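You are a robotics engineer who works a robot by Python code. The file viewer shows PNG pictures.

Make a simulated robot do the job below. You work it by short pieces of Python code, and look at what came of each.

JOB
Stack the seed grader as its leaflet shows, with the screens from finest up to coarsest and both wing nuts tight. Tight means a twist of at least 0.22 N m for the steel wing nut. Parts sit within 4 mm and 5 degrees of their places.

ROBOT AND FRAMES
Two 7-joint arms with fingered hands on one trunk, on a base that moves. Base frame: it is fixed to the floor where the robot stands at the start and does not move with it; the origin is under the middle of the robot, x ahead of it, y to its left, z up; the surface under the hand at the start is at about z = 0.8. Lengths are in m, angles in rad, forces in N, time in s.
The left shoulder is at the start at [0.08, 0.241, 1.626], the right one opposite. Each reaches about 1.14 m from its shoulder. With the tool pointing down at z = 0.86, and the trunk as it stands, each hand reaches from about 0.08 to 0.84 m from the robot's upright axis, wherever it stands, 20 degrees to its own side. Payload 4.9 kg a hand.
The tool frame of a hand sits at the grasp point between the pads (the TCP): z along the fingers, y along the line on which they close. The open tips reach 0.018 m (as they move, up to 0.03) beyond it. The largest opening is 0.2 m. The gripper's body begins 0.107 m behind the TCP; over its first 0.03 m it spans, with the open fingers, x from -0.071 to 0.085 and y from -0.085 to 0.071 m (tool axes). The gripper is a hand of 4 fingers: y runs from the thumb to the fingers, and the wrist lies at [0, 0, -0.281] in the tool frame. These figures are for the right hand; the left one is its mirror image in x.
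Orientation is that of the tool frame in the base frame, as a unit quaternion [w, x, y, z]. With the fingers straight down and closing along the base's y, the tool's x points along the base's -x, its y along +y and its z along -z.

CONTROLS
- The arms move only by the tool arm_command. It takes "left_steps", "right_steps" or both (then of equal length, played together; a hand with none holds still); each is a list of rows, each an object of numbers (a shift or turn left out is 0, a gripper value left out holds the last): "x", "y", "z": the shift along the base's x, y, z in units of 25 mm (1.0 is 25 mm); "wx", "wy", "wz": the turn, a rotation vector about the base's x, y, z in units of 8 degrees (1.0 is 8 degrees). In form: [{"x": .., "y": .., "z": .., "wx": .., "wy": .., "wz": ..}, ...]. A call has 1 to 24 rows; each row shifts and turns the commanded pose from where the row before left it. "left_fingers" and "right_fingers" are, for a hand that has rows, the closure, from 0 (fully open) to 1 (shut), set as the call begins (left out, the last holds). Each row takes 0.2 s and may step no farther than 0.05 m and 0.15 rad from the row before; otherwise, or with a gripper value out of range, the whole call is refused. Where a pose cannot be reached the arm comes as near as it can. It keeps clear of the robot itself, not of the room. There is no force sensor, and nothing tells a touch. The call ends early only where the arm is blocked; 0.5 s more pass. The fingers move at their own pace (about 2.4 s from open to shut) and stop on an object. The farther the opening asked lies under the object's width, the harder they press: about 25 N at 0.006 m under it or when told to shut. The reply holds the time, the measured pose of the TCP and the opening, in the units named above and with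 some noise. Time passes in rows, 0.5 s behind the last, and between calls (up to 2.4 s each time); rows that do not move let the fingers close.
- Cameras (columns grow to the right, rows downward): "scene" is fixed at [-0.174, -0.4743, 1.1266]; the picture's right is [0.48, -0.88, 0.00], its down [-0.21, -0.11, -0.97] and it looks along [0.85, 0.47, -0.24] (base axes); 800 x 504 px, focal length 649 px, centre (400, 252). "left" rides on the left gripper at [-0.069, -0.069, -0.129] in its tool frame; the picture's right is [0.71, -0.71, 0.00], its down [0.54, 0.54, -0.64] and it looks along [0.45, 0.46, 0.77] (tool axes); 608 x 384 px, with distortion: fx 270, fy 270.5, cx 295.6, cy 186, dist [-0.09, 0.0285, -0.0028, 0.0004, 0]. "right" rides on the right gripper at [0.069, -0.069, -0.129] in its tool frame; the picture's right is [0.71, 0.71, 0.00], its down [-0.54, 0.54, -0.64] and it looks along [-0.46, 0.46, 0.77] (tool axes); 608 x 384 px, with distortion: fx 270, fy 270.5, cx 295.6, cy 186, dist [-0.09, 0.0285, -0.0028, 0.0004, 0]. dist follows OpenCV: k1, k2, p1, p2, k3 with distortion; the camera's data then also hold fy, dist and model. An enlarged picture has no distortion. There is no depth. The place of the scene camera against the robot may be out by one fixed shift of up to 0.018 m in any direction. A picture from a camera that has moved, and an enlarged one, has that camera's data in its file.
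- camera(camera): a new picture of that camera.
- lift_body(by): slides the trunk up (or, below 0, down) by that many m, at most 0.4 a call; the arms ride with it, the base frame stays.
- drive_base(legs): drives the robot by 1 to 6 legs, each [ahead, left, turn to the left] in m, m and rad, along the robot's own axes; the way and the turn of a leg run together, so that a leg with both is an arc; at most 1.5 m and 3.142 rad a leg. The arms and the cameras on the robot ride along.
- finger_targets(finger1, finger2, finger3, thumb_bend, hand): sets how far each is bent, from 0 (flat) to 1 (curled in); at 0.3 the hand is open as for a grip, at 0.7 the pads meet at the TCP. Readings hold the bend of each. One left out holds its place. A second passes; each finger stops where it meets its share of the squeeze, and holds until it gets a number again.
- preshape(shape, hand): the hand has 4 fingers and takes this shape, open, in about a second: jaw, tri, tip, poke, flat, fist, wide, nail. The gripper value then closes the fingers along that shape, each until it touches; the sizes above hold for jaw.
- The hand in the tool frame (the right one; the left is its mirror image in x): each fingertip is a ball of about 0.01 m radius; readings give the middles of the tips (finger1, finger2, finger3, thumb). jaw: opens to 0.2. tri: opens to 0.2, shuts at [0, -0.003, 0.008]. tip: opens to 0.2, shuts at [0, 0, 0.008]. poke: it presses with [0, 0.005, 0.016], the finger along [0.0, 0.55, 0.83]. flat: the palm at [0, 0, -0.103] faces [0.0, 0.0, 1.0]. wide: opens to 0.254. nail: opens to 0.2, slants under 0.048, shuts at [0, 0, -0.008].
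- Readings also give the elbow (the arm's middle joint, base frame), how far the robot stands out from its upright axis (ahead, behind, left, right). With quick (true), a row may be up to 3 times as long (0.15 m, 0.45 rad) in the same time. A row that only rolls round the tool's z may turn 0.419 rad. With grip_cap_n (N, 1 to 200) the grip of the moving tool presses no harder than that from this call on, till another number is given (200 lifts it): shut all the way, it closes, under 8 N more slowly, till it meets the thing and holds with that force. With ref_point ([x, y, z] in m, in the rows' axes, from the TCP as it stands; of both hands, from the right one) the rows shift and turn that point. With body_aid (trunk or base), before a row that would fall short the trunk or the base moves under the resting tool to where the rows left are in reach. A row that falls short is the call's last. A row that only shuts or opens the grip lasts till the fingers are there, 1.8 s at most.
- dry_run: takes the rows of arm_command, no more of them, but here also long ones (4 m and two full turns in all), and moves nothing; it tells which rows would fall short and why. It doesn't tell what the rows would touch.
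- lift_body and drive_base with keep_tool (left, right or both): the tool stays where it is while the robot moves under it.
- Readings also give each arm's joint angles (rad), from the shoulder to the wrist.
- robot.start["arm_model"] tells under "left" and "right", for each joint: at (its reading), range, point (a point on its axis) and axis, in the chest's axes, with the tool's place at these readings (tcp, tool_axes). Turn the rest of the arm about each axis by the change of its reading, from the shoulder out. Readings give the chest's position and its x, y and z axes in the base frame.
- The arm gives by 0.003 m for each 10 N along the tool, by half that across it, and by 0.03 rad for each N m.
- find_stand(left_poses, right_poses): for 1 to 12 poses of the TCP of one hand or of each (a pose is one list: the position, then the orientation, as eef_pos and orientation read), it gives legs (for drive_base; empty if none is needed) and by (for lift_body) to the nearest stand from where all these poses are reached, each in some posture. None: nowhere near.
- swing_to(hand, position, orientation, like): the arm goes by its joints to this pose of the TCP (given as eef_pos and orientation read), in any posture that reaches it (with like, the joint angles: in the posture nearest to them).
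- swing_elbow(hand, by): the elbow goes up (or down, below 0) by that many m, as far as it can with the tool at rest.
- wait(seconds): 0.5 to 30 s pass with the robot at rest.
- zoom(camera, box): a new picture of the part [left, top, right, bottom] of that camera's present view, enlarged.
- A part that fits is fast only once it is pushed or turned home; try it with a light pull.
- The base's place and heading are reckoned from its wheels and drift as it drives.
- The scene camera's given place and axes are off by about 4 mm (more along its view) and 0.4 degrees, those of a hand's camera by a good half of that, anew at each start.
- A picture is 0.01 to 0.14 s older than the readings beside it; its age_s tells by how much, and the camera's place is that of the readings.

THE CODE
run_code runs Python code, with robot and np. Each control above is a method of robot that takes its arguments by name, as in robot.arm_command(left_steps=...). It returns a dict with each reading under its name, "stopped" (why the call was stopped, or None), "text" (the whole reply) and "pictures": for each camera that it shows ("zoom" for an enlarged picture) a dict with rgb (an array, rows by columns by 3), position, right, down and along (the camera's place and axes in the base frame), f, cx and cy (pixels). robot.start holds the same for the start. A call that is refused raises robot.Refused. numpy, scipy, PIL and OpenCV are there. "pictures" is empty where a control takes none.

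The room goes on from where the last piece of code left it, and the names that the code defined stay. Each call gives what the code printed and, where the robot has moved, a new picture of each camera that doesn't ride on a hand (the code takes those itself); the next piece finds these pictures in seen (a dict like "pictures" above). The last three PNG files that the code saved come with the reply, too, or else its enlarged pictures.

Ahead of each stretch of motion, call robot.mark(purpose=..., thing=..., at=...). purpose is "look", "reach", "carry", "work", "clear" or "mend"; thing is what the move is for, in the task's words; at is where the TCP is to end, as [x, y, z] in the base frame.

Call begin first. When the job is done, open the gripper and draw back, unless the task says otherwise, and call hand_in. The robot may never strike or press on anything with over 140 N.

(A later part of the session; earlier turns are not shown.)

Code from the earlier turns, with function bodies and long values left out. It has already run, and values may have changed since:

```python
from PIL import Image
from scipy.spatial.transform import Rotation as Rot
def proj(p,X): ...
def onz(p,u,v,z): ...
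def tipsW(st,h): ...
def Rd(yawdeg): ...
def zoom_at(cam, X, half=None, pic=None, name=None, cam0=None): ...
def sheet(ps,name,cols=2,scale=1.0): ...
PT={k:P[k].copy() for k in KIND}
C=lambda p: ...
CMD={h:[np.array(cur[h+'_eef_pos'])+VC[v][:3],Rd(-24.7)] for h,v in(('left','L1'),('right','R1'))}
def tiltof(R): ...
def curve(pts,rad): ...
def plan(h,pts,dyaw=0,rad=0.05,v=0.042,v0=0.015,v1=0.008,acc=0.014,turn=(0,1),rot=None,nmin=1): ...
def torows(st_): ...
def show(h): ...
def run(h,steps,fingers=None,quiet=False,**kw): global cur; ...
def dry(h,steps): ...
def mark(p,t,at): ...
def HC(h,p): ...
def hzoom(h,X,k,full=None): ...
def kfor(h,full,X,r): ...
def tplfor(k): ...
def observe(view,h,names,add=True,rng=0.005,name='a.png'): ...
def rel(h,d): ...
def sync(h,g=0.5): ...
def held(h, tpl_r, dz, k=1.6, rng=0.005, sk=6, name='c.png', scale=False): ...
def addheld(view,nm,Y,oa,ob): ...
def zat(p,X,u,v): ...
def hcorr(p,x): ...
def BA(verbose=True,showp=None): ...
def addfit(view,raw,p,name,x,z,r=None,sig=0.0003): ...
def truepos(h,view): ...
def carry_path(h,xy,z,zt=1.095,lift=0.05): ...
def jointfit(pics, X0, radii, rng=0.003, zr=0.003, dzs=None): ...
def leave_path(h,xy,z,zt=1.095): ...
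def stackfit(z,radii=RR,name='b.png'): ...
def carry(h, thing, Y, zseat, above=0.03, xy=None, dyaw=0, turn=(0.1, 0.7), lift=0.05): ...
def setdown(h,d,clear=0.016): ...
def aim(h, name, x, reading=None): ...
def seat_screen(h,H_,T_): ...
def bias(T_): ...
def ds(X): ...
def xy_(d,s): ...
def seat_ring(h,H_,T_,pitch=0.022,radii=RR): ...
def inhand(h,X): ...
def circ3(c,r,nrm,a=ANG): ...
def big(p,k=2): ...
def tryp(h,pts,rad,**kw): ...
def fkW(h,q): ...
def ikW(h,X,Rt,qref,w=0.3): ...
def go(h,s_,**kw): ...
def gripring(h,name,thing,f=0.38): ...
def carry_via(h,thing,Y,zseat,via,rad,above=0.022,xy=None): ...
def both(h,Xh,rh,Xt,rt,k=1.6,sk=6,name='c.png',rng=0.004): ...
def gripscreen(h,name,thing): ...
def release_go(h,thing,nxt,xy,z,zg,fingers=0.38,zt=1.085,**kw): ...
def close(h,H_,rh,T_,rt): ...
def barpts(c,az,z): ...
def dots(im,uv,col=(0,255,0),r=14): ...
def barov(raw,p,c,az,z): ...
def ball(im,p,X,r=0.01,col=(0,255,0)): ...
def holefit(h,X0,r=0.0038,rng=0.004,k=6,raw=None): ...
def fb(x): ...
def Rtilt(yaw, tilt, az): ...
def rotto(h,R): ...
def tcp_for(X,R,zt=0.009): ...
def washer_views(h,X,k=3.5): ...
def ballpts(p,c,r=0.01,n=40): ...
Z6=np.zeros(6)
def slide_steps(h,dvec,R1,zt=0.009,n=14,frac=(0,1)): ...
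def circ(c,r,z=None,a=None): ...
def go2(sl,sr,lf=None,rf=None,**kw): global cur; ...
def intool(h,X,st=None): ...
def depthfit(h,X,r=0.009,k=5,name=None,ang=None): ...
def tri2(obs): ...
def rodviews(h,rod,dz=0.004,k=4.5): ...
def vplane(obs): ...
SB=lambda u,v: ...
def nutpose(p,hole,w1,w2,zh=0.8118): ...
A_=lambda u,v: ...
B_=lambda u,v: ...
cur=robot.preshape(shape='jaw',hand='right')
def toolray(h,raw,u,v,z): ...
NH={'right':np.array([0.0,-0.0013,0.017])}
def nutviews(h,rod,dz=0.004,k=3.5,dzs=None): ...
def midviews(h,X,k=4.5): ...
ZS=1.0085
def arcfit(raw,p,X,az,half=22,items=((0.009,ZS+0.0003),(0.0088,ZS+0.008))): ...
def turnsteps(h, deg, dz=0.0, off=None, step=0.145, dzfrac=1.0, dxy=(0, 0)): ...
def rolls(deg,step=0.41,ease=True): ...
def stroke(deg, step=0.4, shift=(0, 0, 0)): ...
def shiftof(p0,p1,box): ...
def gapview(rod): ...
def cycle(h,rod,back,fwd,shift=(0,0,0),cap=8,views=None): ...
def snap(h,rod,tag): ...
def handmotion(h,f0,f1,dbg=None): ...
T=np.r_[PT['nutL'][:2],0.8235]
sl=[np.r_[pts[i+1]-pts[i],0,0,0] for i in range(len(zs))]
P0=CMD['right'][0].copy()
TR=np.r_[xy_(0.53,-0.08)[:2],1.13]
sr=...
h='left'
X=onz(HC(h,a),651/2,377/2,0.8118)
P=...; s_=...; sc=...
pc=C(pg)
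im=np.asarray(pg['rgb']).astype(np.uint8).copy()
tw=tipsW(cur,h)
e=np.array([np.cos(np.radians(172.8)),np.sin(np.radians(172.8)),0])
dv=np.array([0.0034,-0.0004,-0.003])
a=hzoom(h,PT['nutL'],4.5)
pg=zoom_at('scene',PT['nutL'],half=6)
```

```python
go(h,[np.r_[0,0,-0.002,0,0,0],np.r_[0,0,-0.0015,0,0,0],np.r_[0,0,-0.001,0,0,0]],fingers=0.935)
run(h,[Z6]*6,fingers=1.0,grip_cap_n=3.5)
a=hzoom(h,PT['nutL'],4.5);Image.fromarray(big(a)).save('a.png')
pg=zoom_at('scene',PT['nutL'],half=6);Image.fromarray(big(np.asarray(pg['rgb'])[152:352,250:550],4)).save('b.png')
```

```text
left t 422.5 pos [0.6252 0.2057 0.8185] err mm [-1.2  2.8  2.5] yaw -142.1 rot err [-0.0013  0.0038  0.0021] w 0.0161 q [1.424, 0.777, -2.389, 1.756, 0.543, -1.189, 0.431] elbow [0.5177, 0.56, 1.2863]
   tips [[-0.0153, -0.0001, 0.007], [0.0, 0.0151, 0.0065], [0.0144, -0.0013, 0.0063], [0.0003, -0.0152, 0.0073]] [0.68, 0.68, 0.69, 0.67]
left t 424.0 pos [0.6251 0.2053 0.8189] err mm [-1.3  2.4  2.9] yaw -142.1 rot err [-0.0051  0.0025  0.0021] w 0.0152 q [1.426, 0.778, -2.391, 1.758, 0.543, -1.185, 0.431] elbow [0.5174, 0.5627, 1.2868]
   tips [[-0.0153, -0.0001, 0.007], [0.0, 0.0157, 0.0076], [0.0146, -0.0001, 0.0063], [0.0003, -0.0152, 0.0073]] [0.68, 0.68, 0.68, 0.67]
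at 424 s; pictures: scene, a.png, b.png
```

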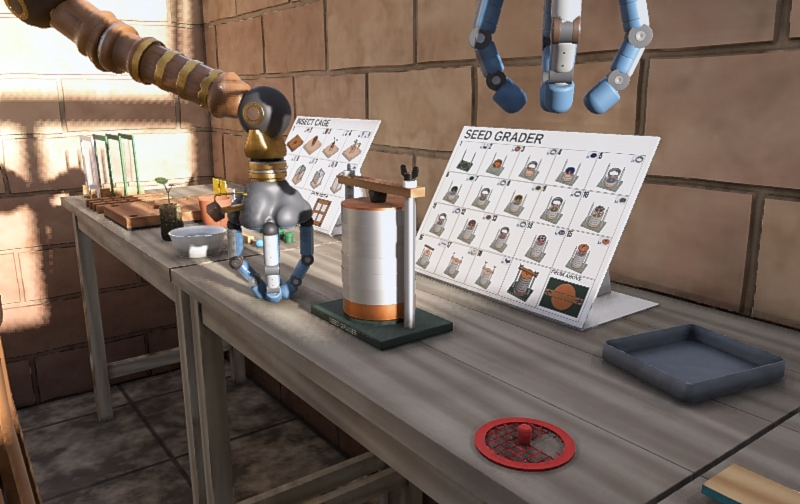

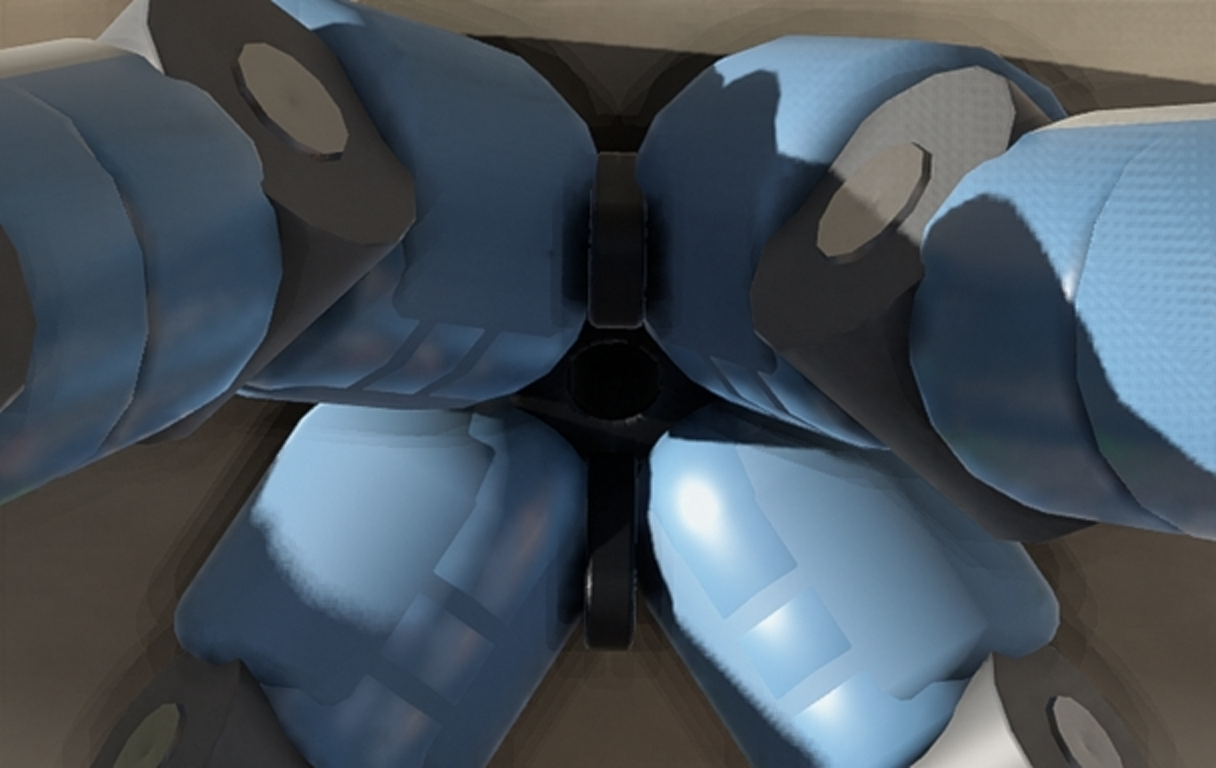

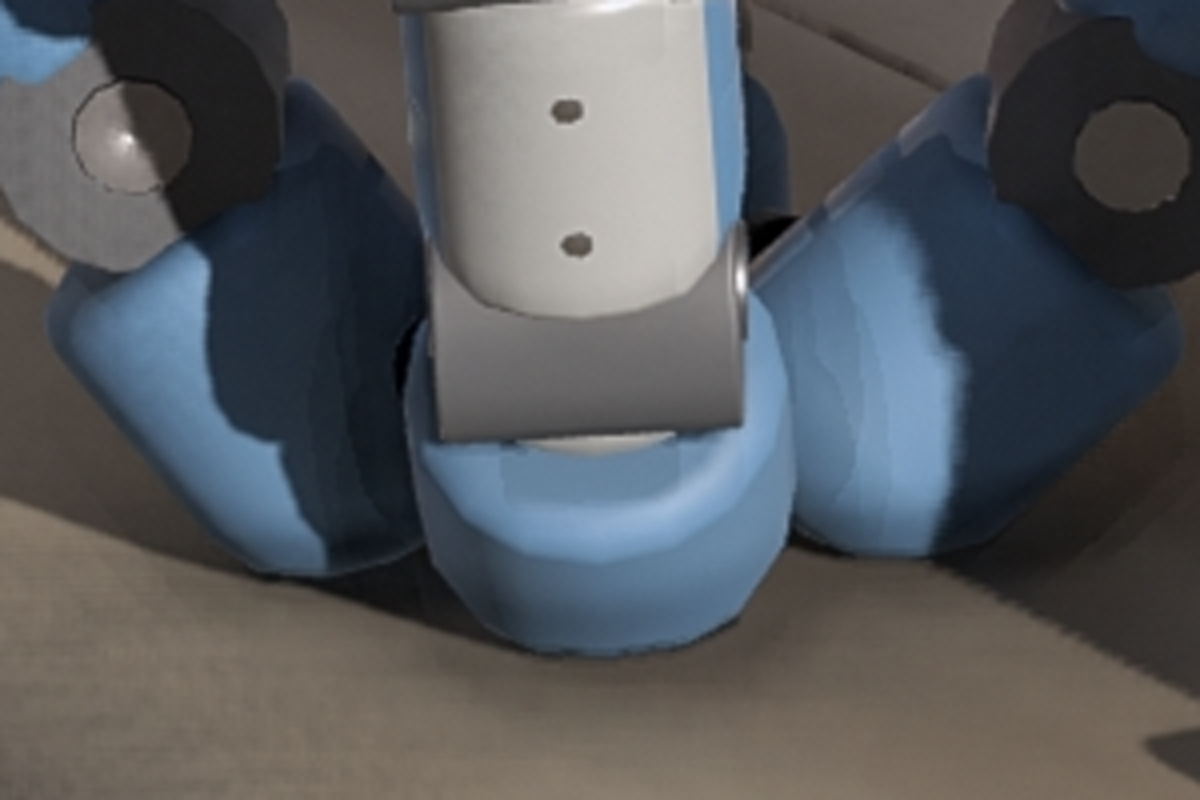

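```python
def handbox(h,k=4.5,c=(296,205)):
    w=608/k;hh=384/k;p=robot.zoom(camera=h,box=[c[0]-w/2,c[1]-hh/2,c[0]+w/2,c[1]+hh/2])['pictures']['zoom'];return p
b0=handbox(h)
mark('carry','wing nut',rel(h,[0,0,0.03]))
go(h,[np.r_[0,0,0.002,0,0,0]]*2+[np.r_[0,0,0.005,0,0,0],np.r_[0,0,0.008,0,0,0],np.r_[0,0,0.008,0,0,0]])
b1=handbox(h);sheet([big(b0,1.5),big(b1,1.5)],'a.png')
pg=zoom_at('scene',PT['nutL']+[0,0,0.022],half=6);Image.fromarray(big(np.asarray(pg['rgb'])[152:352,250:550],4)).save('b.png')
```

```text
left t 425.4 pos [0.6237 0.2058 0.8416] err mm [-2.7  2.9  0.6] yaw -142.1 rot err [-0.0019  0.0057  0.0021] w 0.0152 q [1.435, 0.805, -2.384, 1.824, 0.553, -1.229, 0.447] elbow [0.5192, 0.5709, 1.2955]
   tips [[-0.0161, -0.0002, 0.009], [0.0, 0.0157, 0.0076], [0.0146, -0.0001, 0.0063], [0.0003, -0.0152, 0.0073]] [0.68, 0.68, 0.68, 0.67]
at 425 s; pictures: scene, a.png, b.png
```

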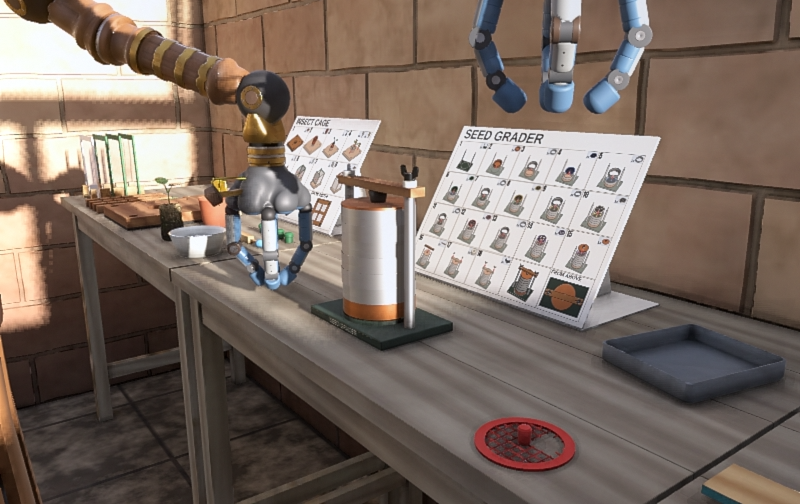

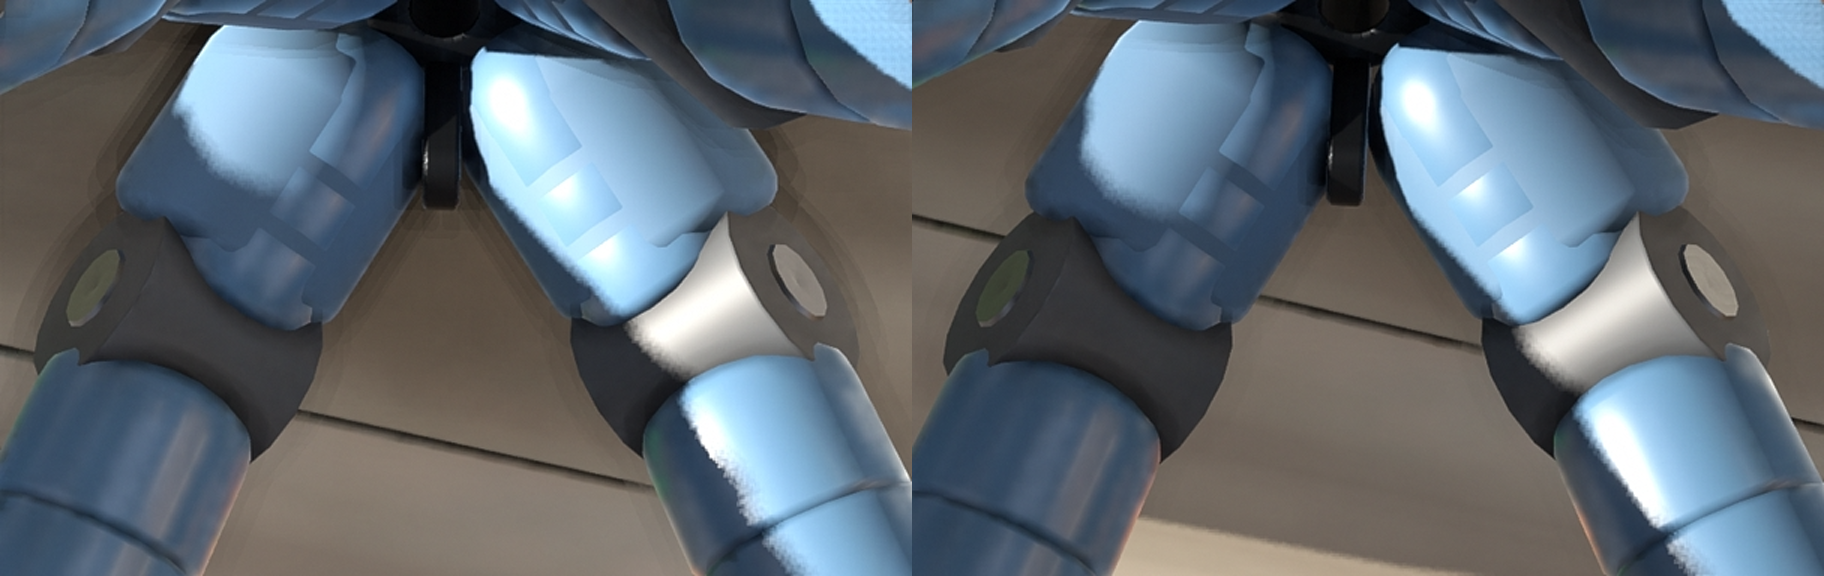

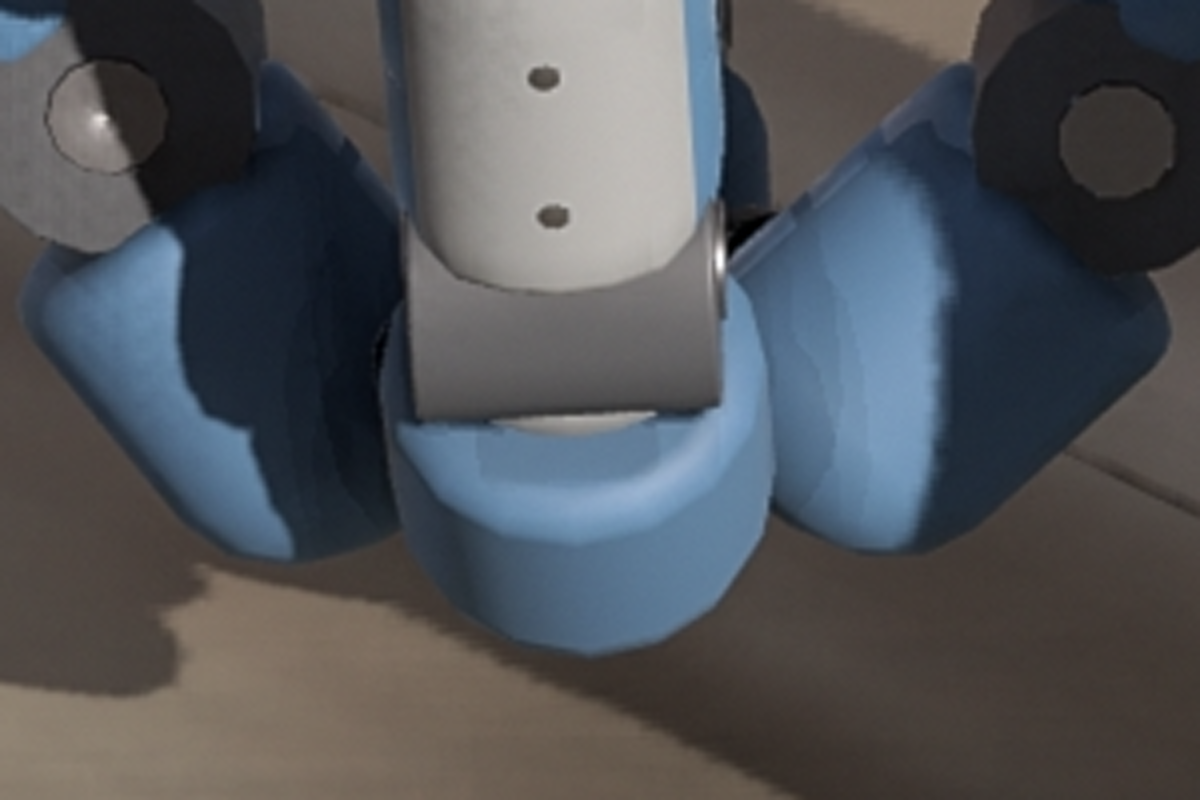

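```python
h='left';sync(h,0.8)
NH[h]=np.array([-0.0003,0.0002,0.0185])
Rt=Rd(-12);T=PT['rodL']+np.array([0,0,0.005])-Rt@NH[h];print(T)
P0=CMD[h][0].copy();mark('carry','wing nut',T-[0,0,0.01])
way=[np.r_[P0[:2],1.075],np.r_[T[:2],1.075],T]
cv=curve([P0]+way,0.04);sc_=np.r_[0,np.cumsum(np.linalg.norm(np.diff(cv,axis=0),axis=1))];f0=sc_[np.argmax(cv[:,2]>0.90)]/sc_[-1];print(f0)
s_=plan(h,way,rot=rotto(h,Rt),rad=0.04,v=0.03,v0=0.008,v1=0.003,acc=0.005,turn=(f0,0.94));print(len(s_),np.degrees(rotto(h,Rt)))
P=P0.copy();R=CMD[h][1].copy()
for s in s_[::2]:pass
for s in s_:
    P=P+s[:3];R=Rot.from_rotvec(s[3:]).as_matrix()@R;W=P+R@np.array([-0.075,-0.075,-0.129]);print(np.round(np.r_[ds(P),P[2]],3),np.round(np.r_[ds(W),W[2]],3))
print(robot.dry_run(left_steps=torows(s_[:24]))['text'].split('\n')[0])
```

```text
[0.634  0.0589 1.0502]
0.5117439818559076
28 [  0.    0.  130.2]
[0.483 0.446 0.852] [0.382 0.414 0.981]
[0.483 0.446 0.867] [0.382 0.414 0.996]
[0.483 0.446 0.886] [0.382 0.414 1.015]
[0.483 0.446 0.911] [0.382 0.414 1.04 ]
[0.483 0.446 0.939] [0.382 0.414 1.068]
[0.483 0.446 0.969] [0.382 0.414 1.098]
[0.483 0.446 0.998] [0.382 0.414 1.127]
[0.483 0.446 1.027] [0.382 0.414 1.156]
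[0.483 0.445 1.042] [0.386 0.404 1.171]
[0.484 0.444 1.051] [0.393 0.39  1.18 ]
[0.486 0.44  1.06 ] [0.402 0.375 1.189]
[0.489 0.435 1.067] [0.415 0.359 1.196]
[0.493 0.428 1.072] [0.429 0.343 1.201]
[0.497 0.42  1.074] [0.445 0.327 1.203]
[0.501 0.412 1.075] [0.462 0.313 1.204]
[0.506 0.403 1.075] [0.48  0.3   1.204]
[0.51  0.395 1.075] [0.498 0.29  1.204]
[0.515 0.387 1.075] [0.516 0.281 1.204]
[0.519 0.379 1.075] [0.535 0.274 1.204]
[0.524 0.37  1.075] [0.553 0.268 1.204]
[0.528 0.362 1.075] [0.57  0.265 1.204]
[0.532 0.354 1.075] [0.587 0.263 1.204]
[0.537 0.346 1.075] [0.603 0.263 1.204]
[0.541 0.337 1.074] [0.618 0.264 1.203]
[0.546 0.329 1.071] [0.631 0.267 1.2  ]
[0.55  0.321 1.064] [0.64  0.264 1.193]
[0.552 0.317 1.056] [0.642 0.26  1.185]
[0.553 0.317 1.05 ] [0.642 0.26  1.179]
every row is in reach
at 425 s; pictures: scene
```

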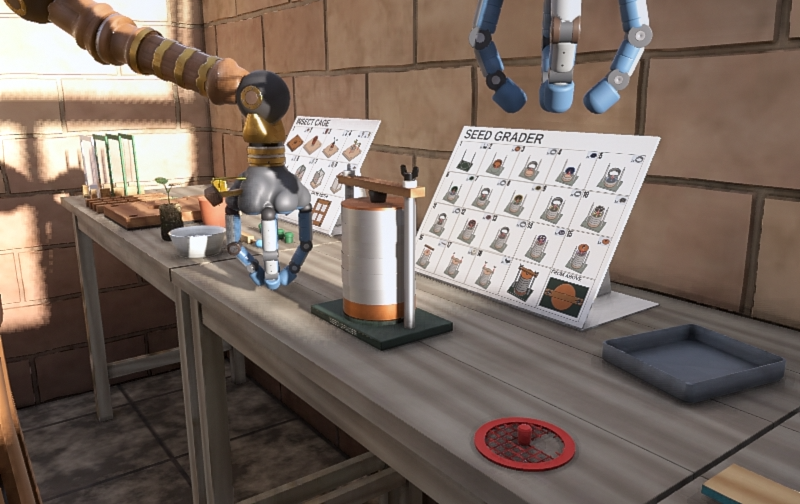

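```python
s_=plan(h,way,rot=rotto(h,Rt),rad=0.04,v=0.03,v0=0.008,v1=0.003,acc=0.005,turn=(0.08,0.95));print(len(s_))
go(h,s_+[Z6])
a,pg=nutviews(h,'rodL',dz=0.008,k=4.5,dzs=0.006)
```

```text
22
left t 430.0 pos [0.6338 0.0584 1.0507] err mm [-0.2 -0.5  0.5] yaw -12.3 rot err [ 0.0024  0.0038 -0.005 ] w 0.016 q [1.143, 0.572, -1.862, 2.108, 0.574, -1.873, 2.749] elbow [0.5369, 0.4526, 1.2468]
   tips [[-0.0161, -0.0002, 0.009], [0.0, 0.0157, 0.0076], [0.0146, -0.0001, 0.0063], [0.0003, -0.0152, 0.0073]] [0.68, 0.68, 0.69, 0.67]
at 430 s; pictures: scene, b.png, a.png
```

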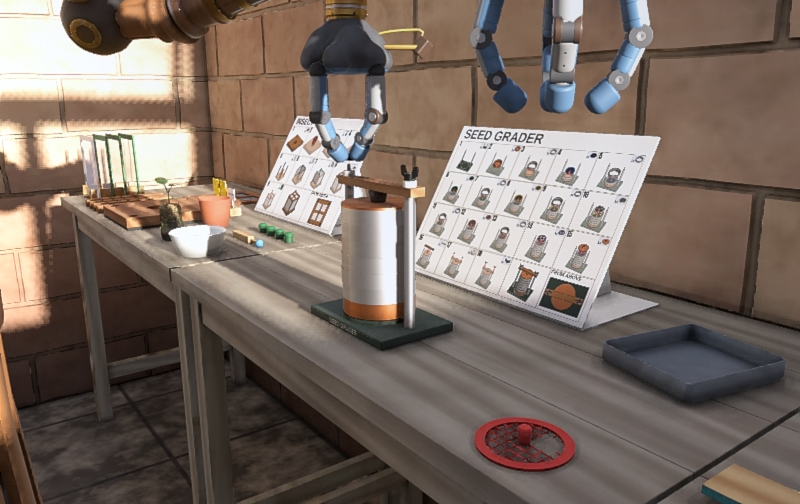

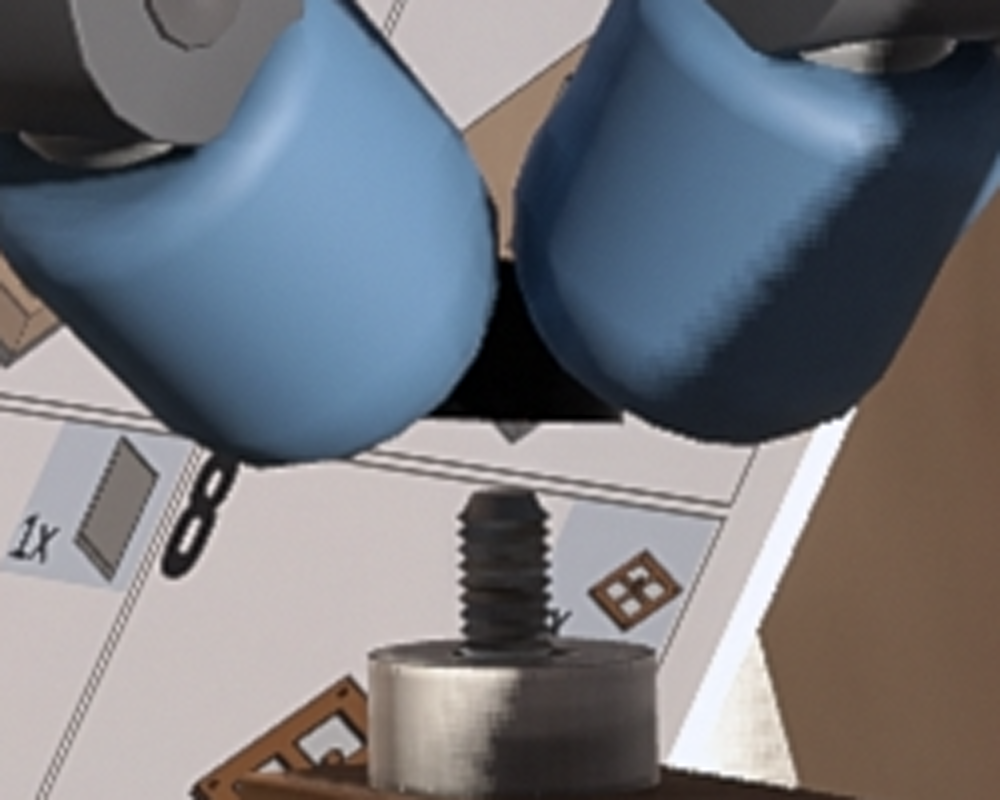

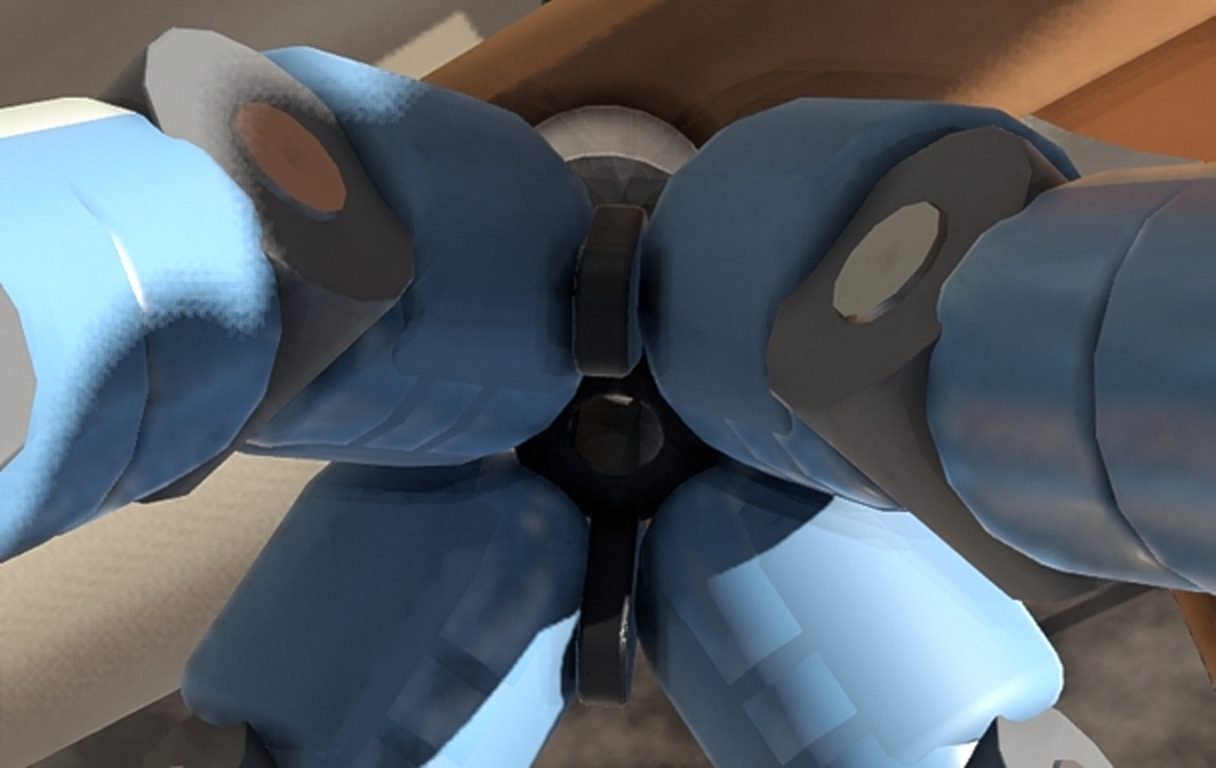

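```python
a6=hzoom(h,PT['rodL']+[0,0,-0.012],6);p6=HC(h,a6)
x,sc=arcfit(a6,p6,PT['rodL'],303,half=35);print('spacer',x,sc)
pa=HC(h,a);pc=C(pg)
rod=vplane([(p6,*proj(p6,np.r_[x[:2],ZS+0.004])[0]),(pc,*SB(505,600))]);hole=vplane([(pa,630/2,350/2),(pc,*SB(510,420))])
print(rod,hole,np.round((rod-hole)*1000,2))
ax=np.array([0.545,-0.839,0]);rv=ax*np.radians(4.5)
arm=np.array([0,0,0.0175]);dT=Rot.from_rotvec(rv).apply(arm)-arm
dv=np.r_[0.8*(rod-hole),-0.0025]+dT;print(dv)
go(h,[np.r_[dv/3,rv/3]]*3+[Z6])
a,pg=nutviews(h,'rodL',dz=0.008,k=4.5,dzs=0.006)
a6=hzoom(h,PT['rodL']+[0,0,-0.012],6);p6=HC(h,a6)
x,sc=arcfit(a6,p6,PT['rodL'],303,half=30);print('spacer',x,sc)
```

```text
spacer [0.6349 0.0591 1.    ] 0.6568369407892573
[0.6348 0.0592] [0.6334 0.0576] [1.46 1.6 ]
[ 0.      0.0005 -0.0026]
left t 431.1 pos [0.6333 0.059  1.0486] err mm [-0.8 -0.4  0.9] yaw -12.2 rot err [ 0.0023 -0.0031 -0.003 ] w 0.0155 q [1.105, 0.59, -1.894, 2.115, 0.503, -1.888, 2.796] elbow [0.5452, 0.4491, 1.2516]
   tips [[-0.0161, -0.0002, 0.009], [0.0, 0.0157, 0.0076], [0.0146, -0.0003, 0.0083], [0.0003, -0.0152, 0.0073]] [0.68, 0.68, 0.68, 0.67]
spacer [0.6344 0.0593 1.    ] 0.6259910436812511
at 431 s; pictures: scene, b.png, a.png
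```

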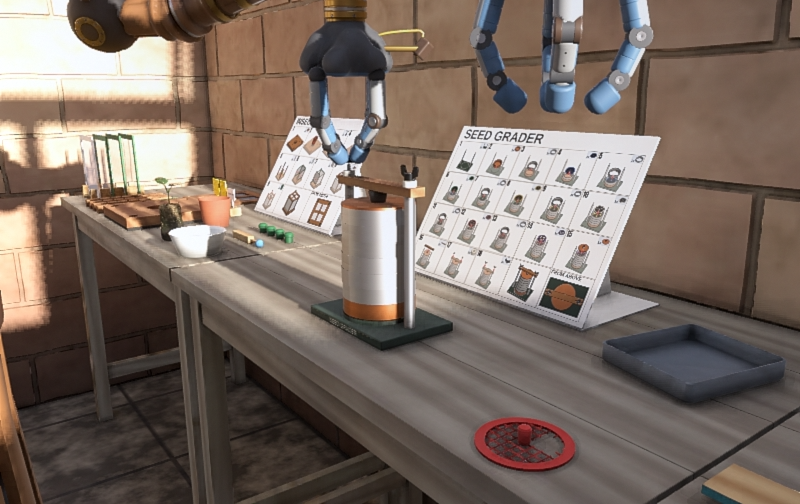

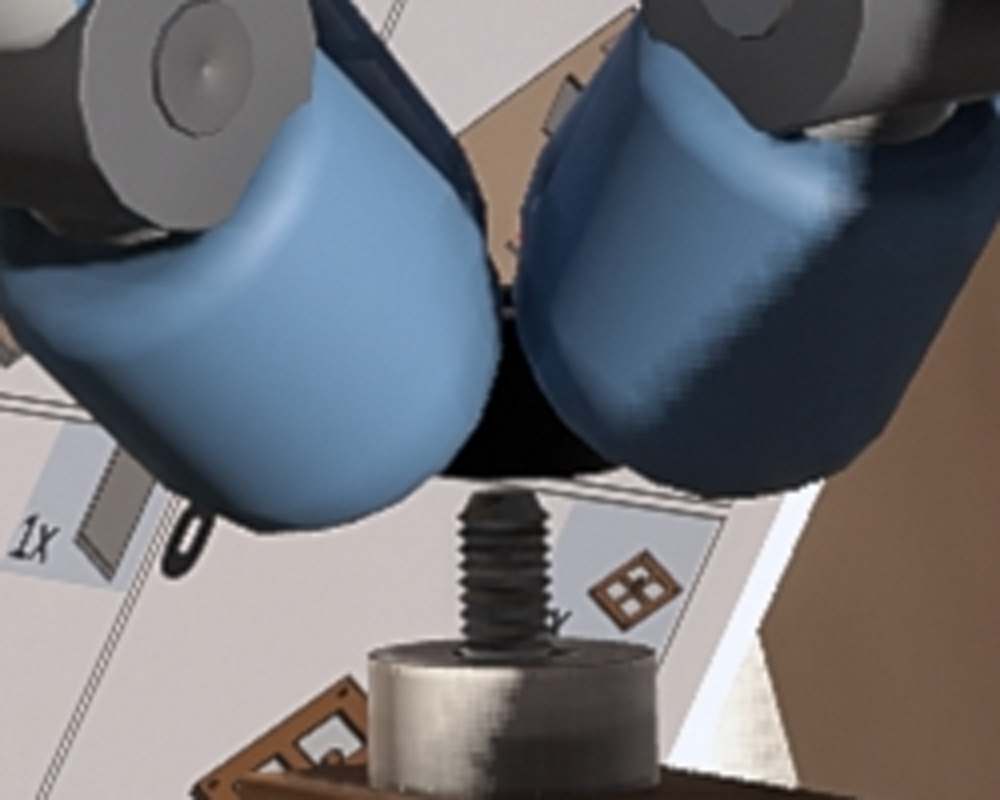

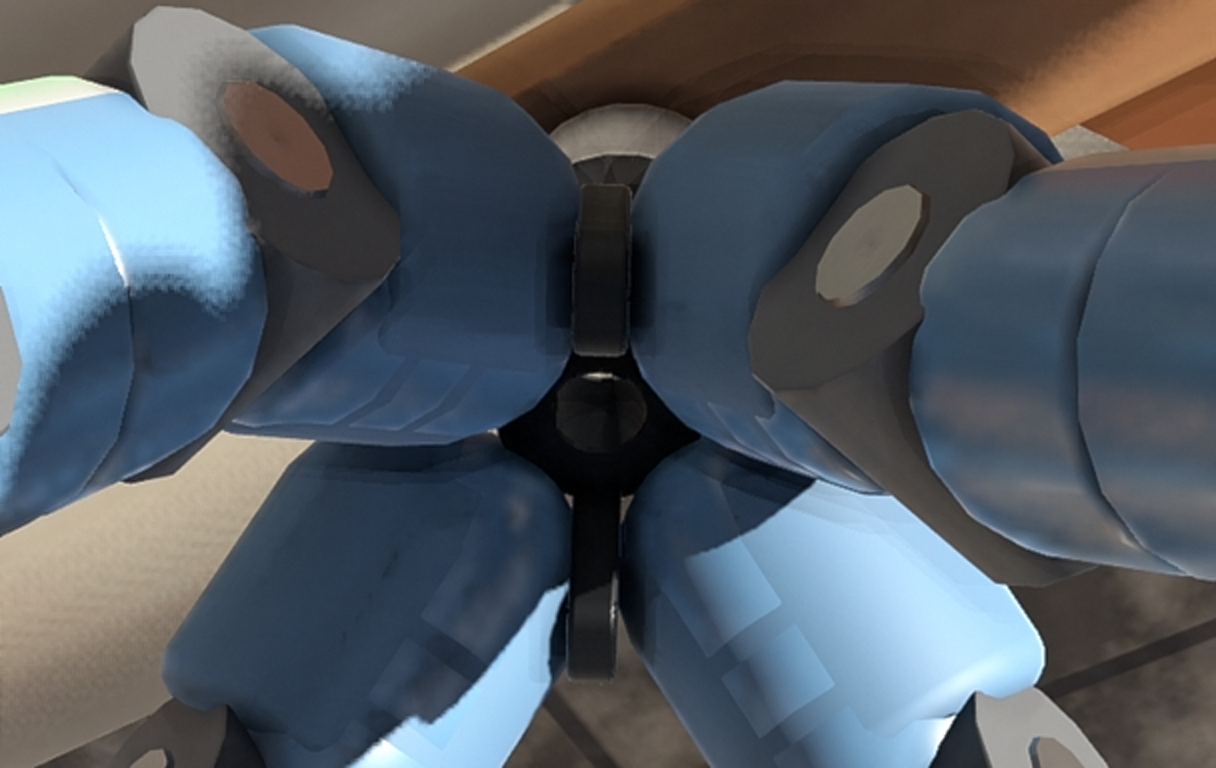

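```python
go(h,[np.r_[-0.0004,0.0003,-0.0008,0,0,0],np.r_[0,0,-0.0012,0,0,0],np.r_[0,0,-0.0015,0,0,0],np.r_[0,0,-0.0012,0,0,0]])
a,pg=nutviews(h,'rodL',dz=0.008,k=4.5,dzs=0.006)
```

```text
left t 432.4 pos [0.6343 0.0587 1.0435] err mm [ 0.6 -1.   0.5] yaw -12.2 rot err [ 0.0025 -0.0011 -0.003 ] w 0.0149 q [1.114, 0.588, -1.904, 2.108, 0.499, -1.876, 2.793] elbow [0.5425, 0.4528, 1.2475]
   tips [[-0.0161, -0.0002, 0.009], [0.0, 0.0157, 0.0076], [0.0154, 0.0002, 0.0075], [0.0003, -0.0152, 0.0073]] [0.68, 0.68, 0.69, 0.67]
at 432 s; pictures: scene, b.png, a.png
```

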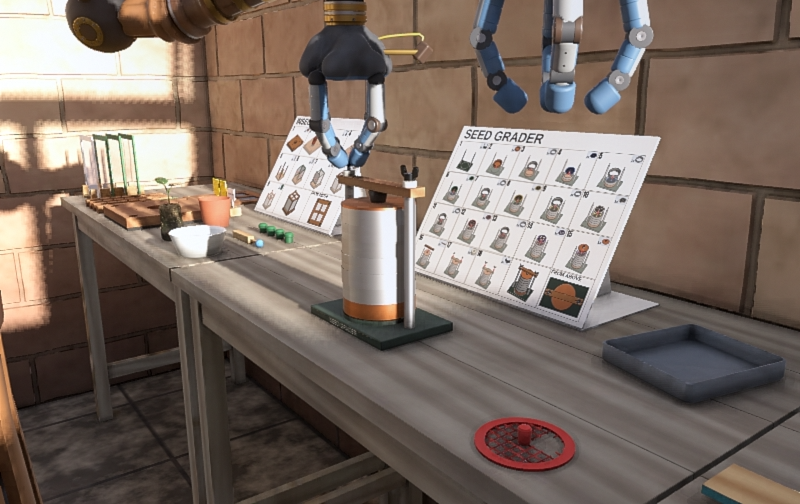

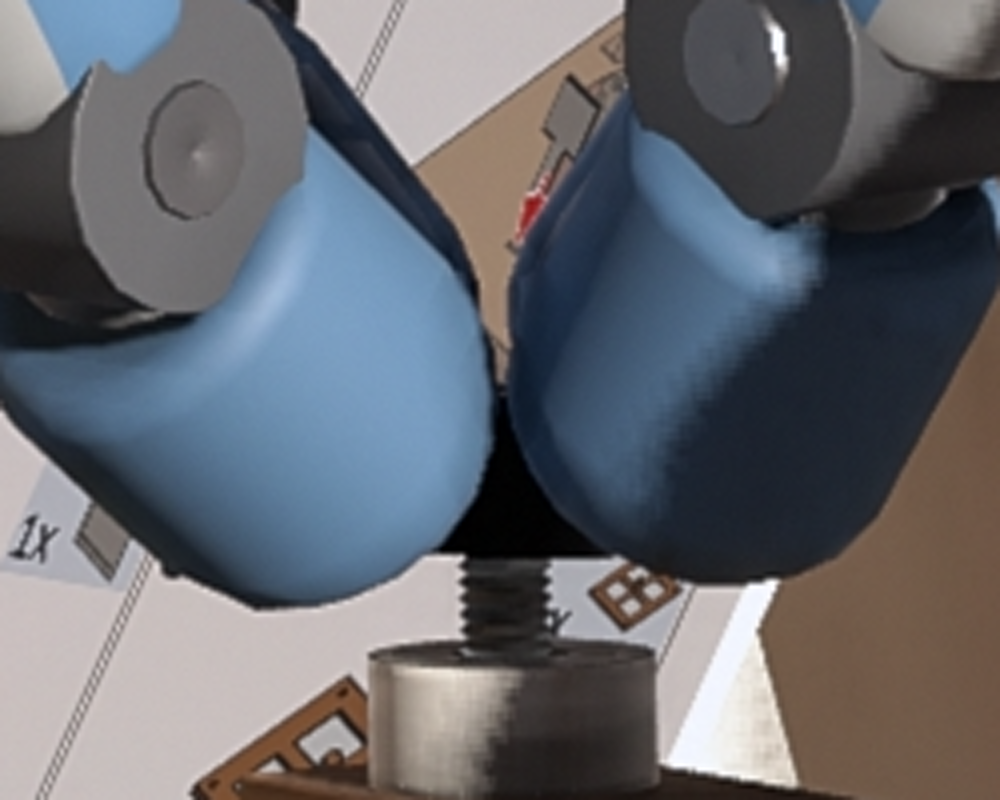

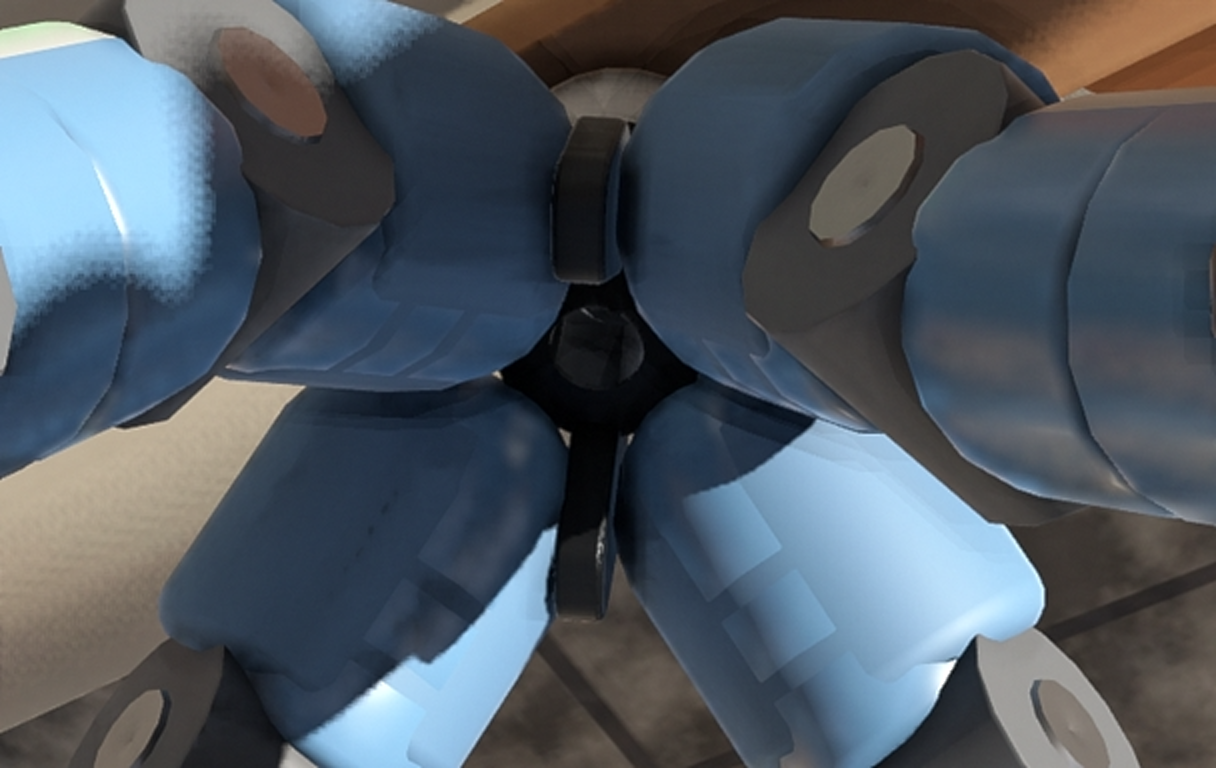

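```python
R0=CMD[h][1].copy();ref=np.array([0,0,0.012]);Q0=CMD[h][0]+R0@ref
n=12;tilt=Rot.from_matrix(R0@Rd(-12).T).as_rotvec();st_=[];Pp=CMD[h][0].copy();Rp=R0
for i in range(1,n+1):
    f=i/n;Ri=Rot.from_rotvec(tilt*max(0,1-f*1.6)).as_matrix()@Rd(-12-90*f)
    Pi=Q0+np.array([0,0,-0.0032])*min(1,f/0.4)-Ri@ref
    st_.append(np.r_[Pi-Pp,Rot.from_matrix(Ri@Rp.T).as_rotvec()]);Pp,Rp=Pi,Ri
mark('work','wing nut',Pp)
go(h,st_)
a,pg=nutviews(h,'rodL',dz=0.005,k=4.5,dzs=0.006)
```

```text
left t 435.2 pos [0.636  0.0603 1.041 ] err mm [1.5 0.1 1.2] yaw -102.2 rot err [ 0.0044  0.001  -0.0031] w 0.0147 q [0.916, 1.004, -2.023, 2.091, 0.862, -1.52, 1.546] elbow [0.6769, 0.4719, 1.3728]
   tips [[-0.0161, -0.0002, 0.009], [0.0004, 0.0141, 0.0071], [0.0141, -0.0001, 0.0069], [0.0, -0.0158, 0.0067]] [0.68, 0.69, 0.69, 0.67]
at 435 s; pictures: scene, b.png, a.png
```

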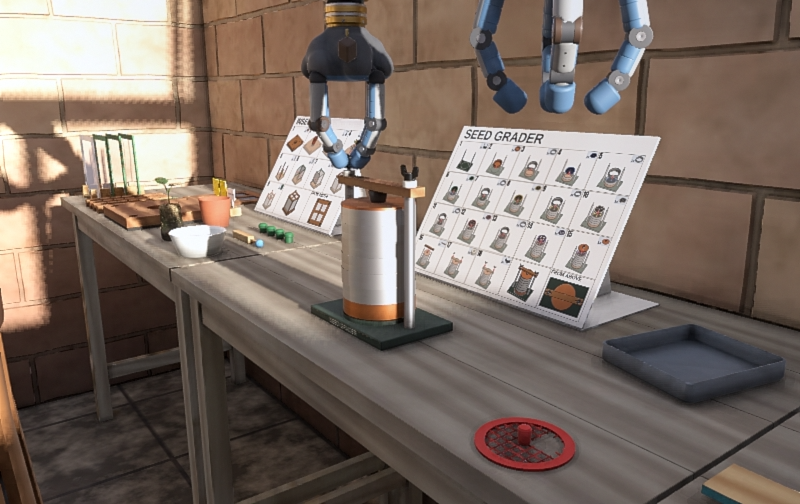

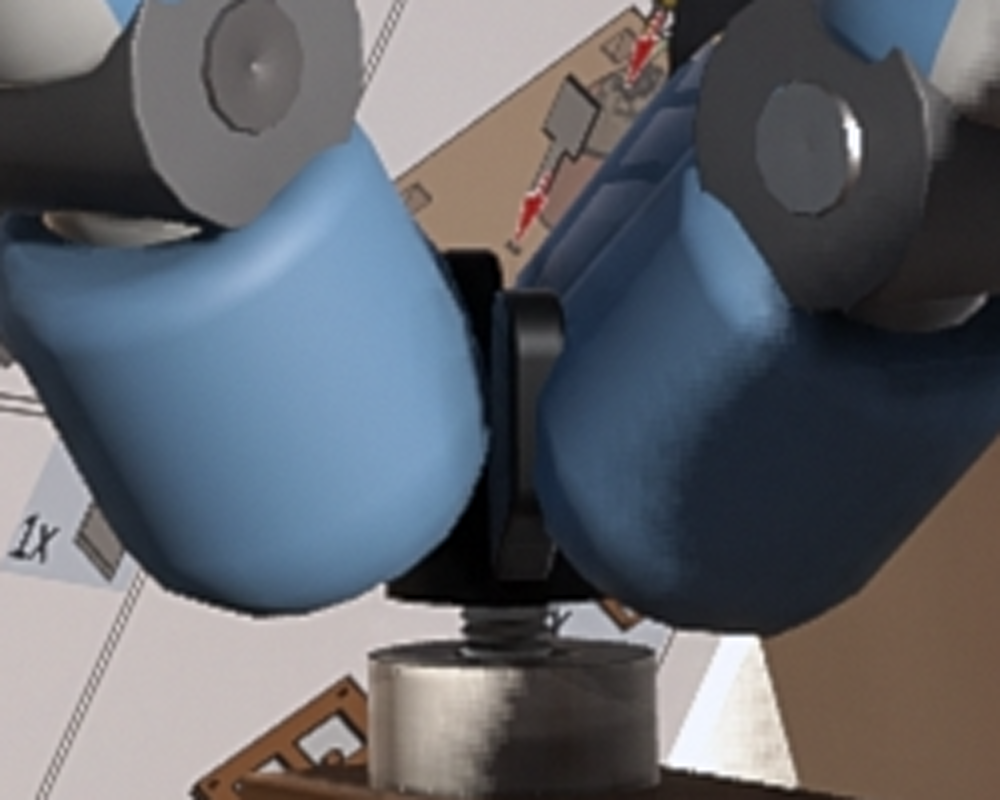

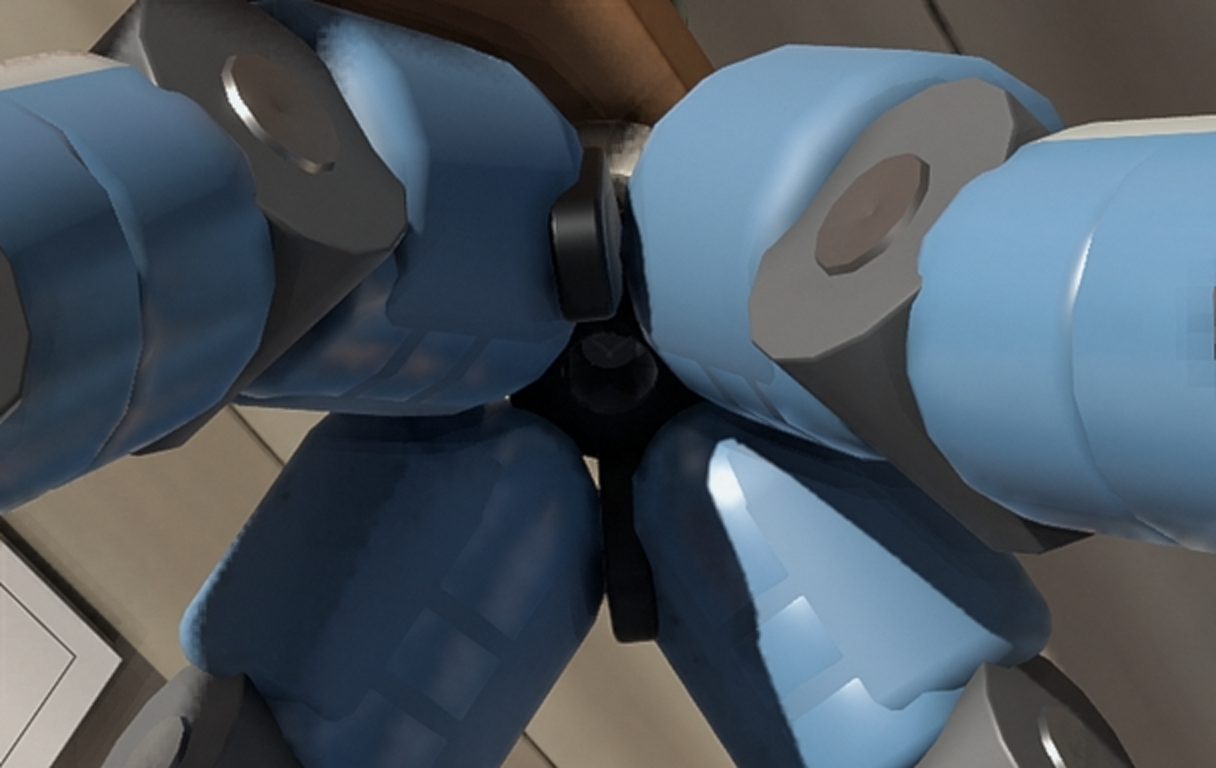

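```python
print(cur["left joints allow a turn about the tool's z of"])
go(h,stroke(-270,step=0.32,shift=(-0.0004,0,-0.0008)),grip_cap_n=6)
b1=hzoom(h,PT['rodL']+[0,0,0.003],4.5);Image.fromarray(big(b1)).save('c.png')
run(h,[Z6],fingers=0.76,grip_cap_n=200)
a,pg=nutviews(h,'rodL',dz=0.003,k=3,dzs=0.0)
print(robot.dry_run(left_steps=torows(stroke(360)))['text'].split('\n')[0])
```

```text
[5.061, -2.269]
left t 438.8 pos [0.6342 0.0597 1.0397] err mm [ 0.1 -0.5  0.7] yaw -12.5 rot err [ 0.0022  0.0018 -0.009 ] w 0.0155 q [0.398, 1.662, -2.473, 2.094, 1.101, -0.764, -2.642] elbow [0.7799, 0.292, 1.6327]
   tips [[-0.0151, -0.0001, 0.007], [0.0007, 0.0143, 0.0054], [0.0148, -0.0009, 0.0064], [-0.0002, -0.0156, 0.0072]] [0.69, 0.7, 0.69, 0.67]
left t 440.3 pos [0.6353 0.059  1.0368] err mm [ 1.2 -1.2 -2.2] yaw -12.1 rot err [ 0.0042  0.0016 -0.001 ] w 0.0481 q [0.398, 1.658, -2.473, 2.091, 1.1, -0.766, -2.637] elbow [0.7813, 0.2917, 1.6289]
   tips [[-0.0338, 0.0001, 0.0077], [0.0002, 0.0328, 0.0084], [0.0342, -0.0008, 0.0073], [0.0007, -0.0325, 0.0082]] [0.61, 0.61, 0.6, 0.6]
every row is in reach
at 440 s; pictures: scene, c.png, b.png, a.png
```

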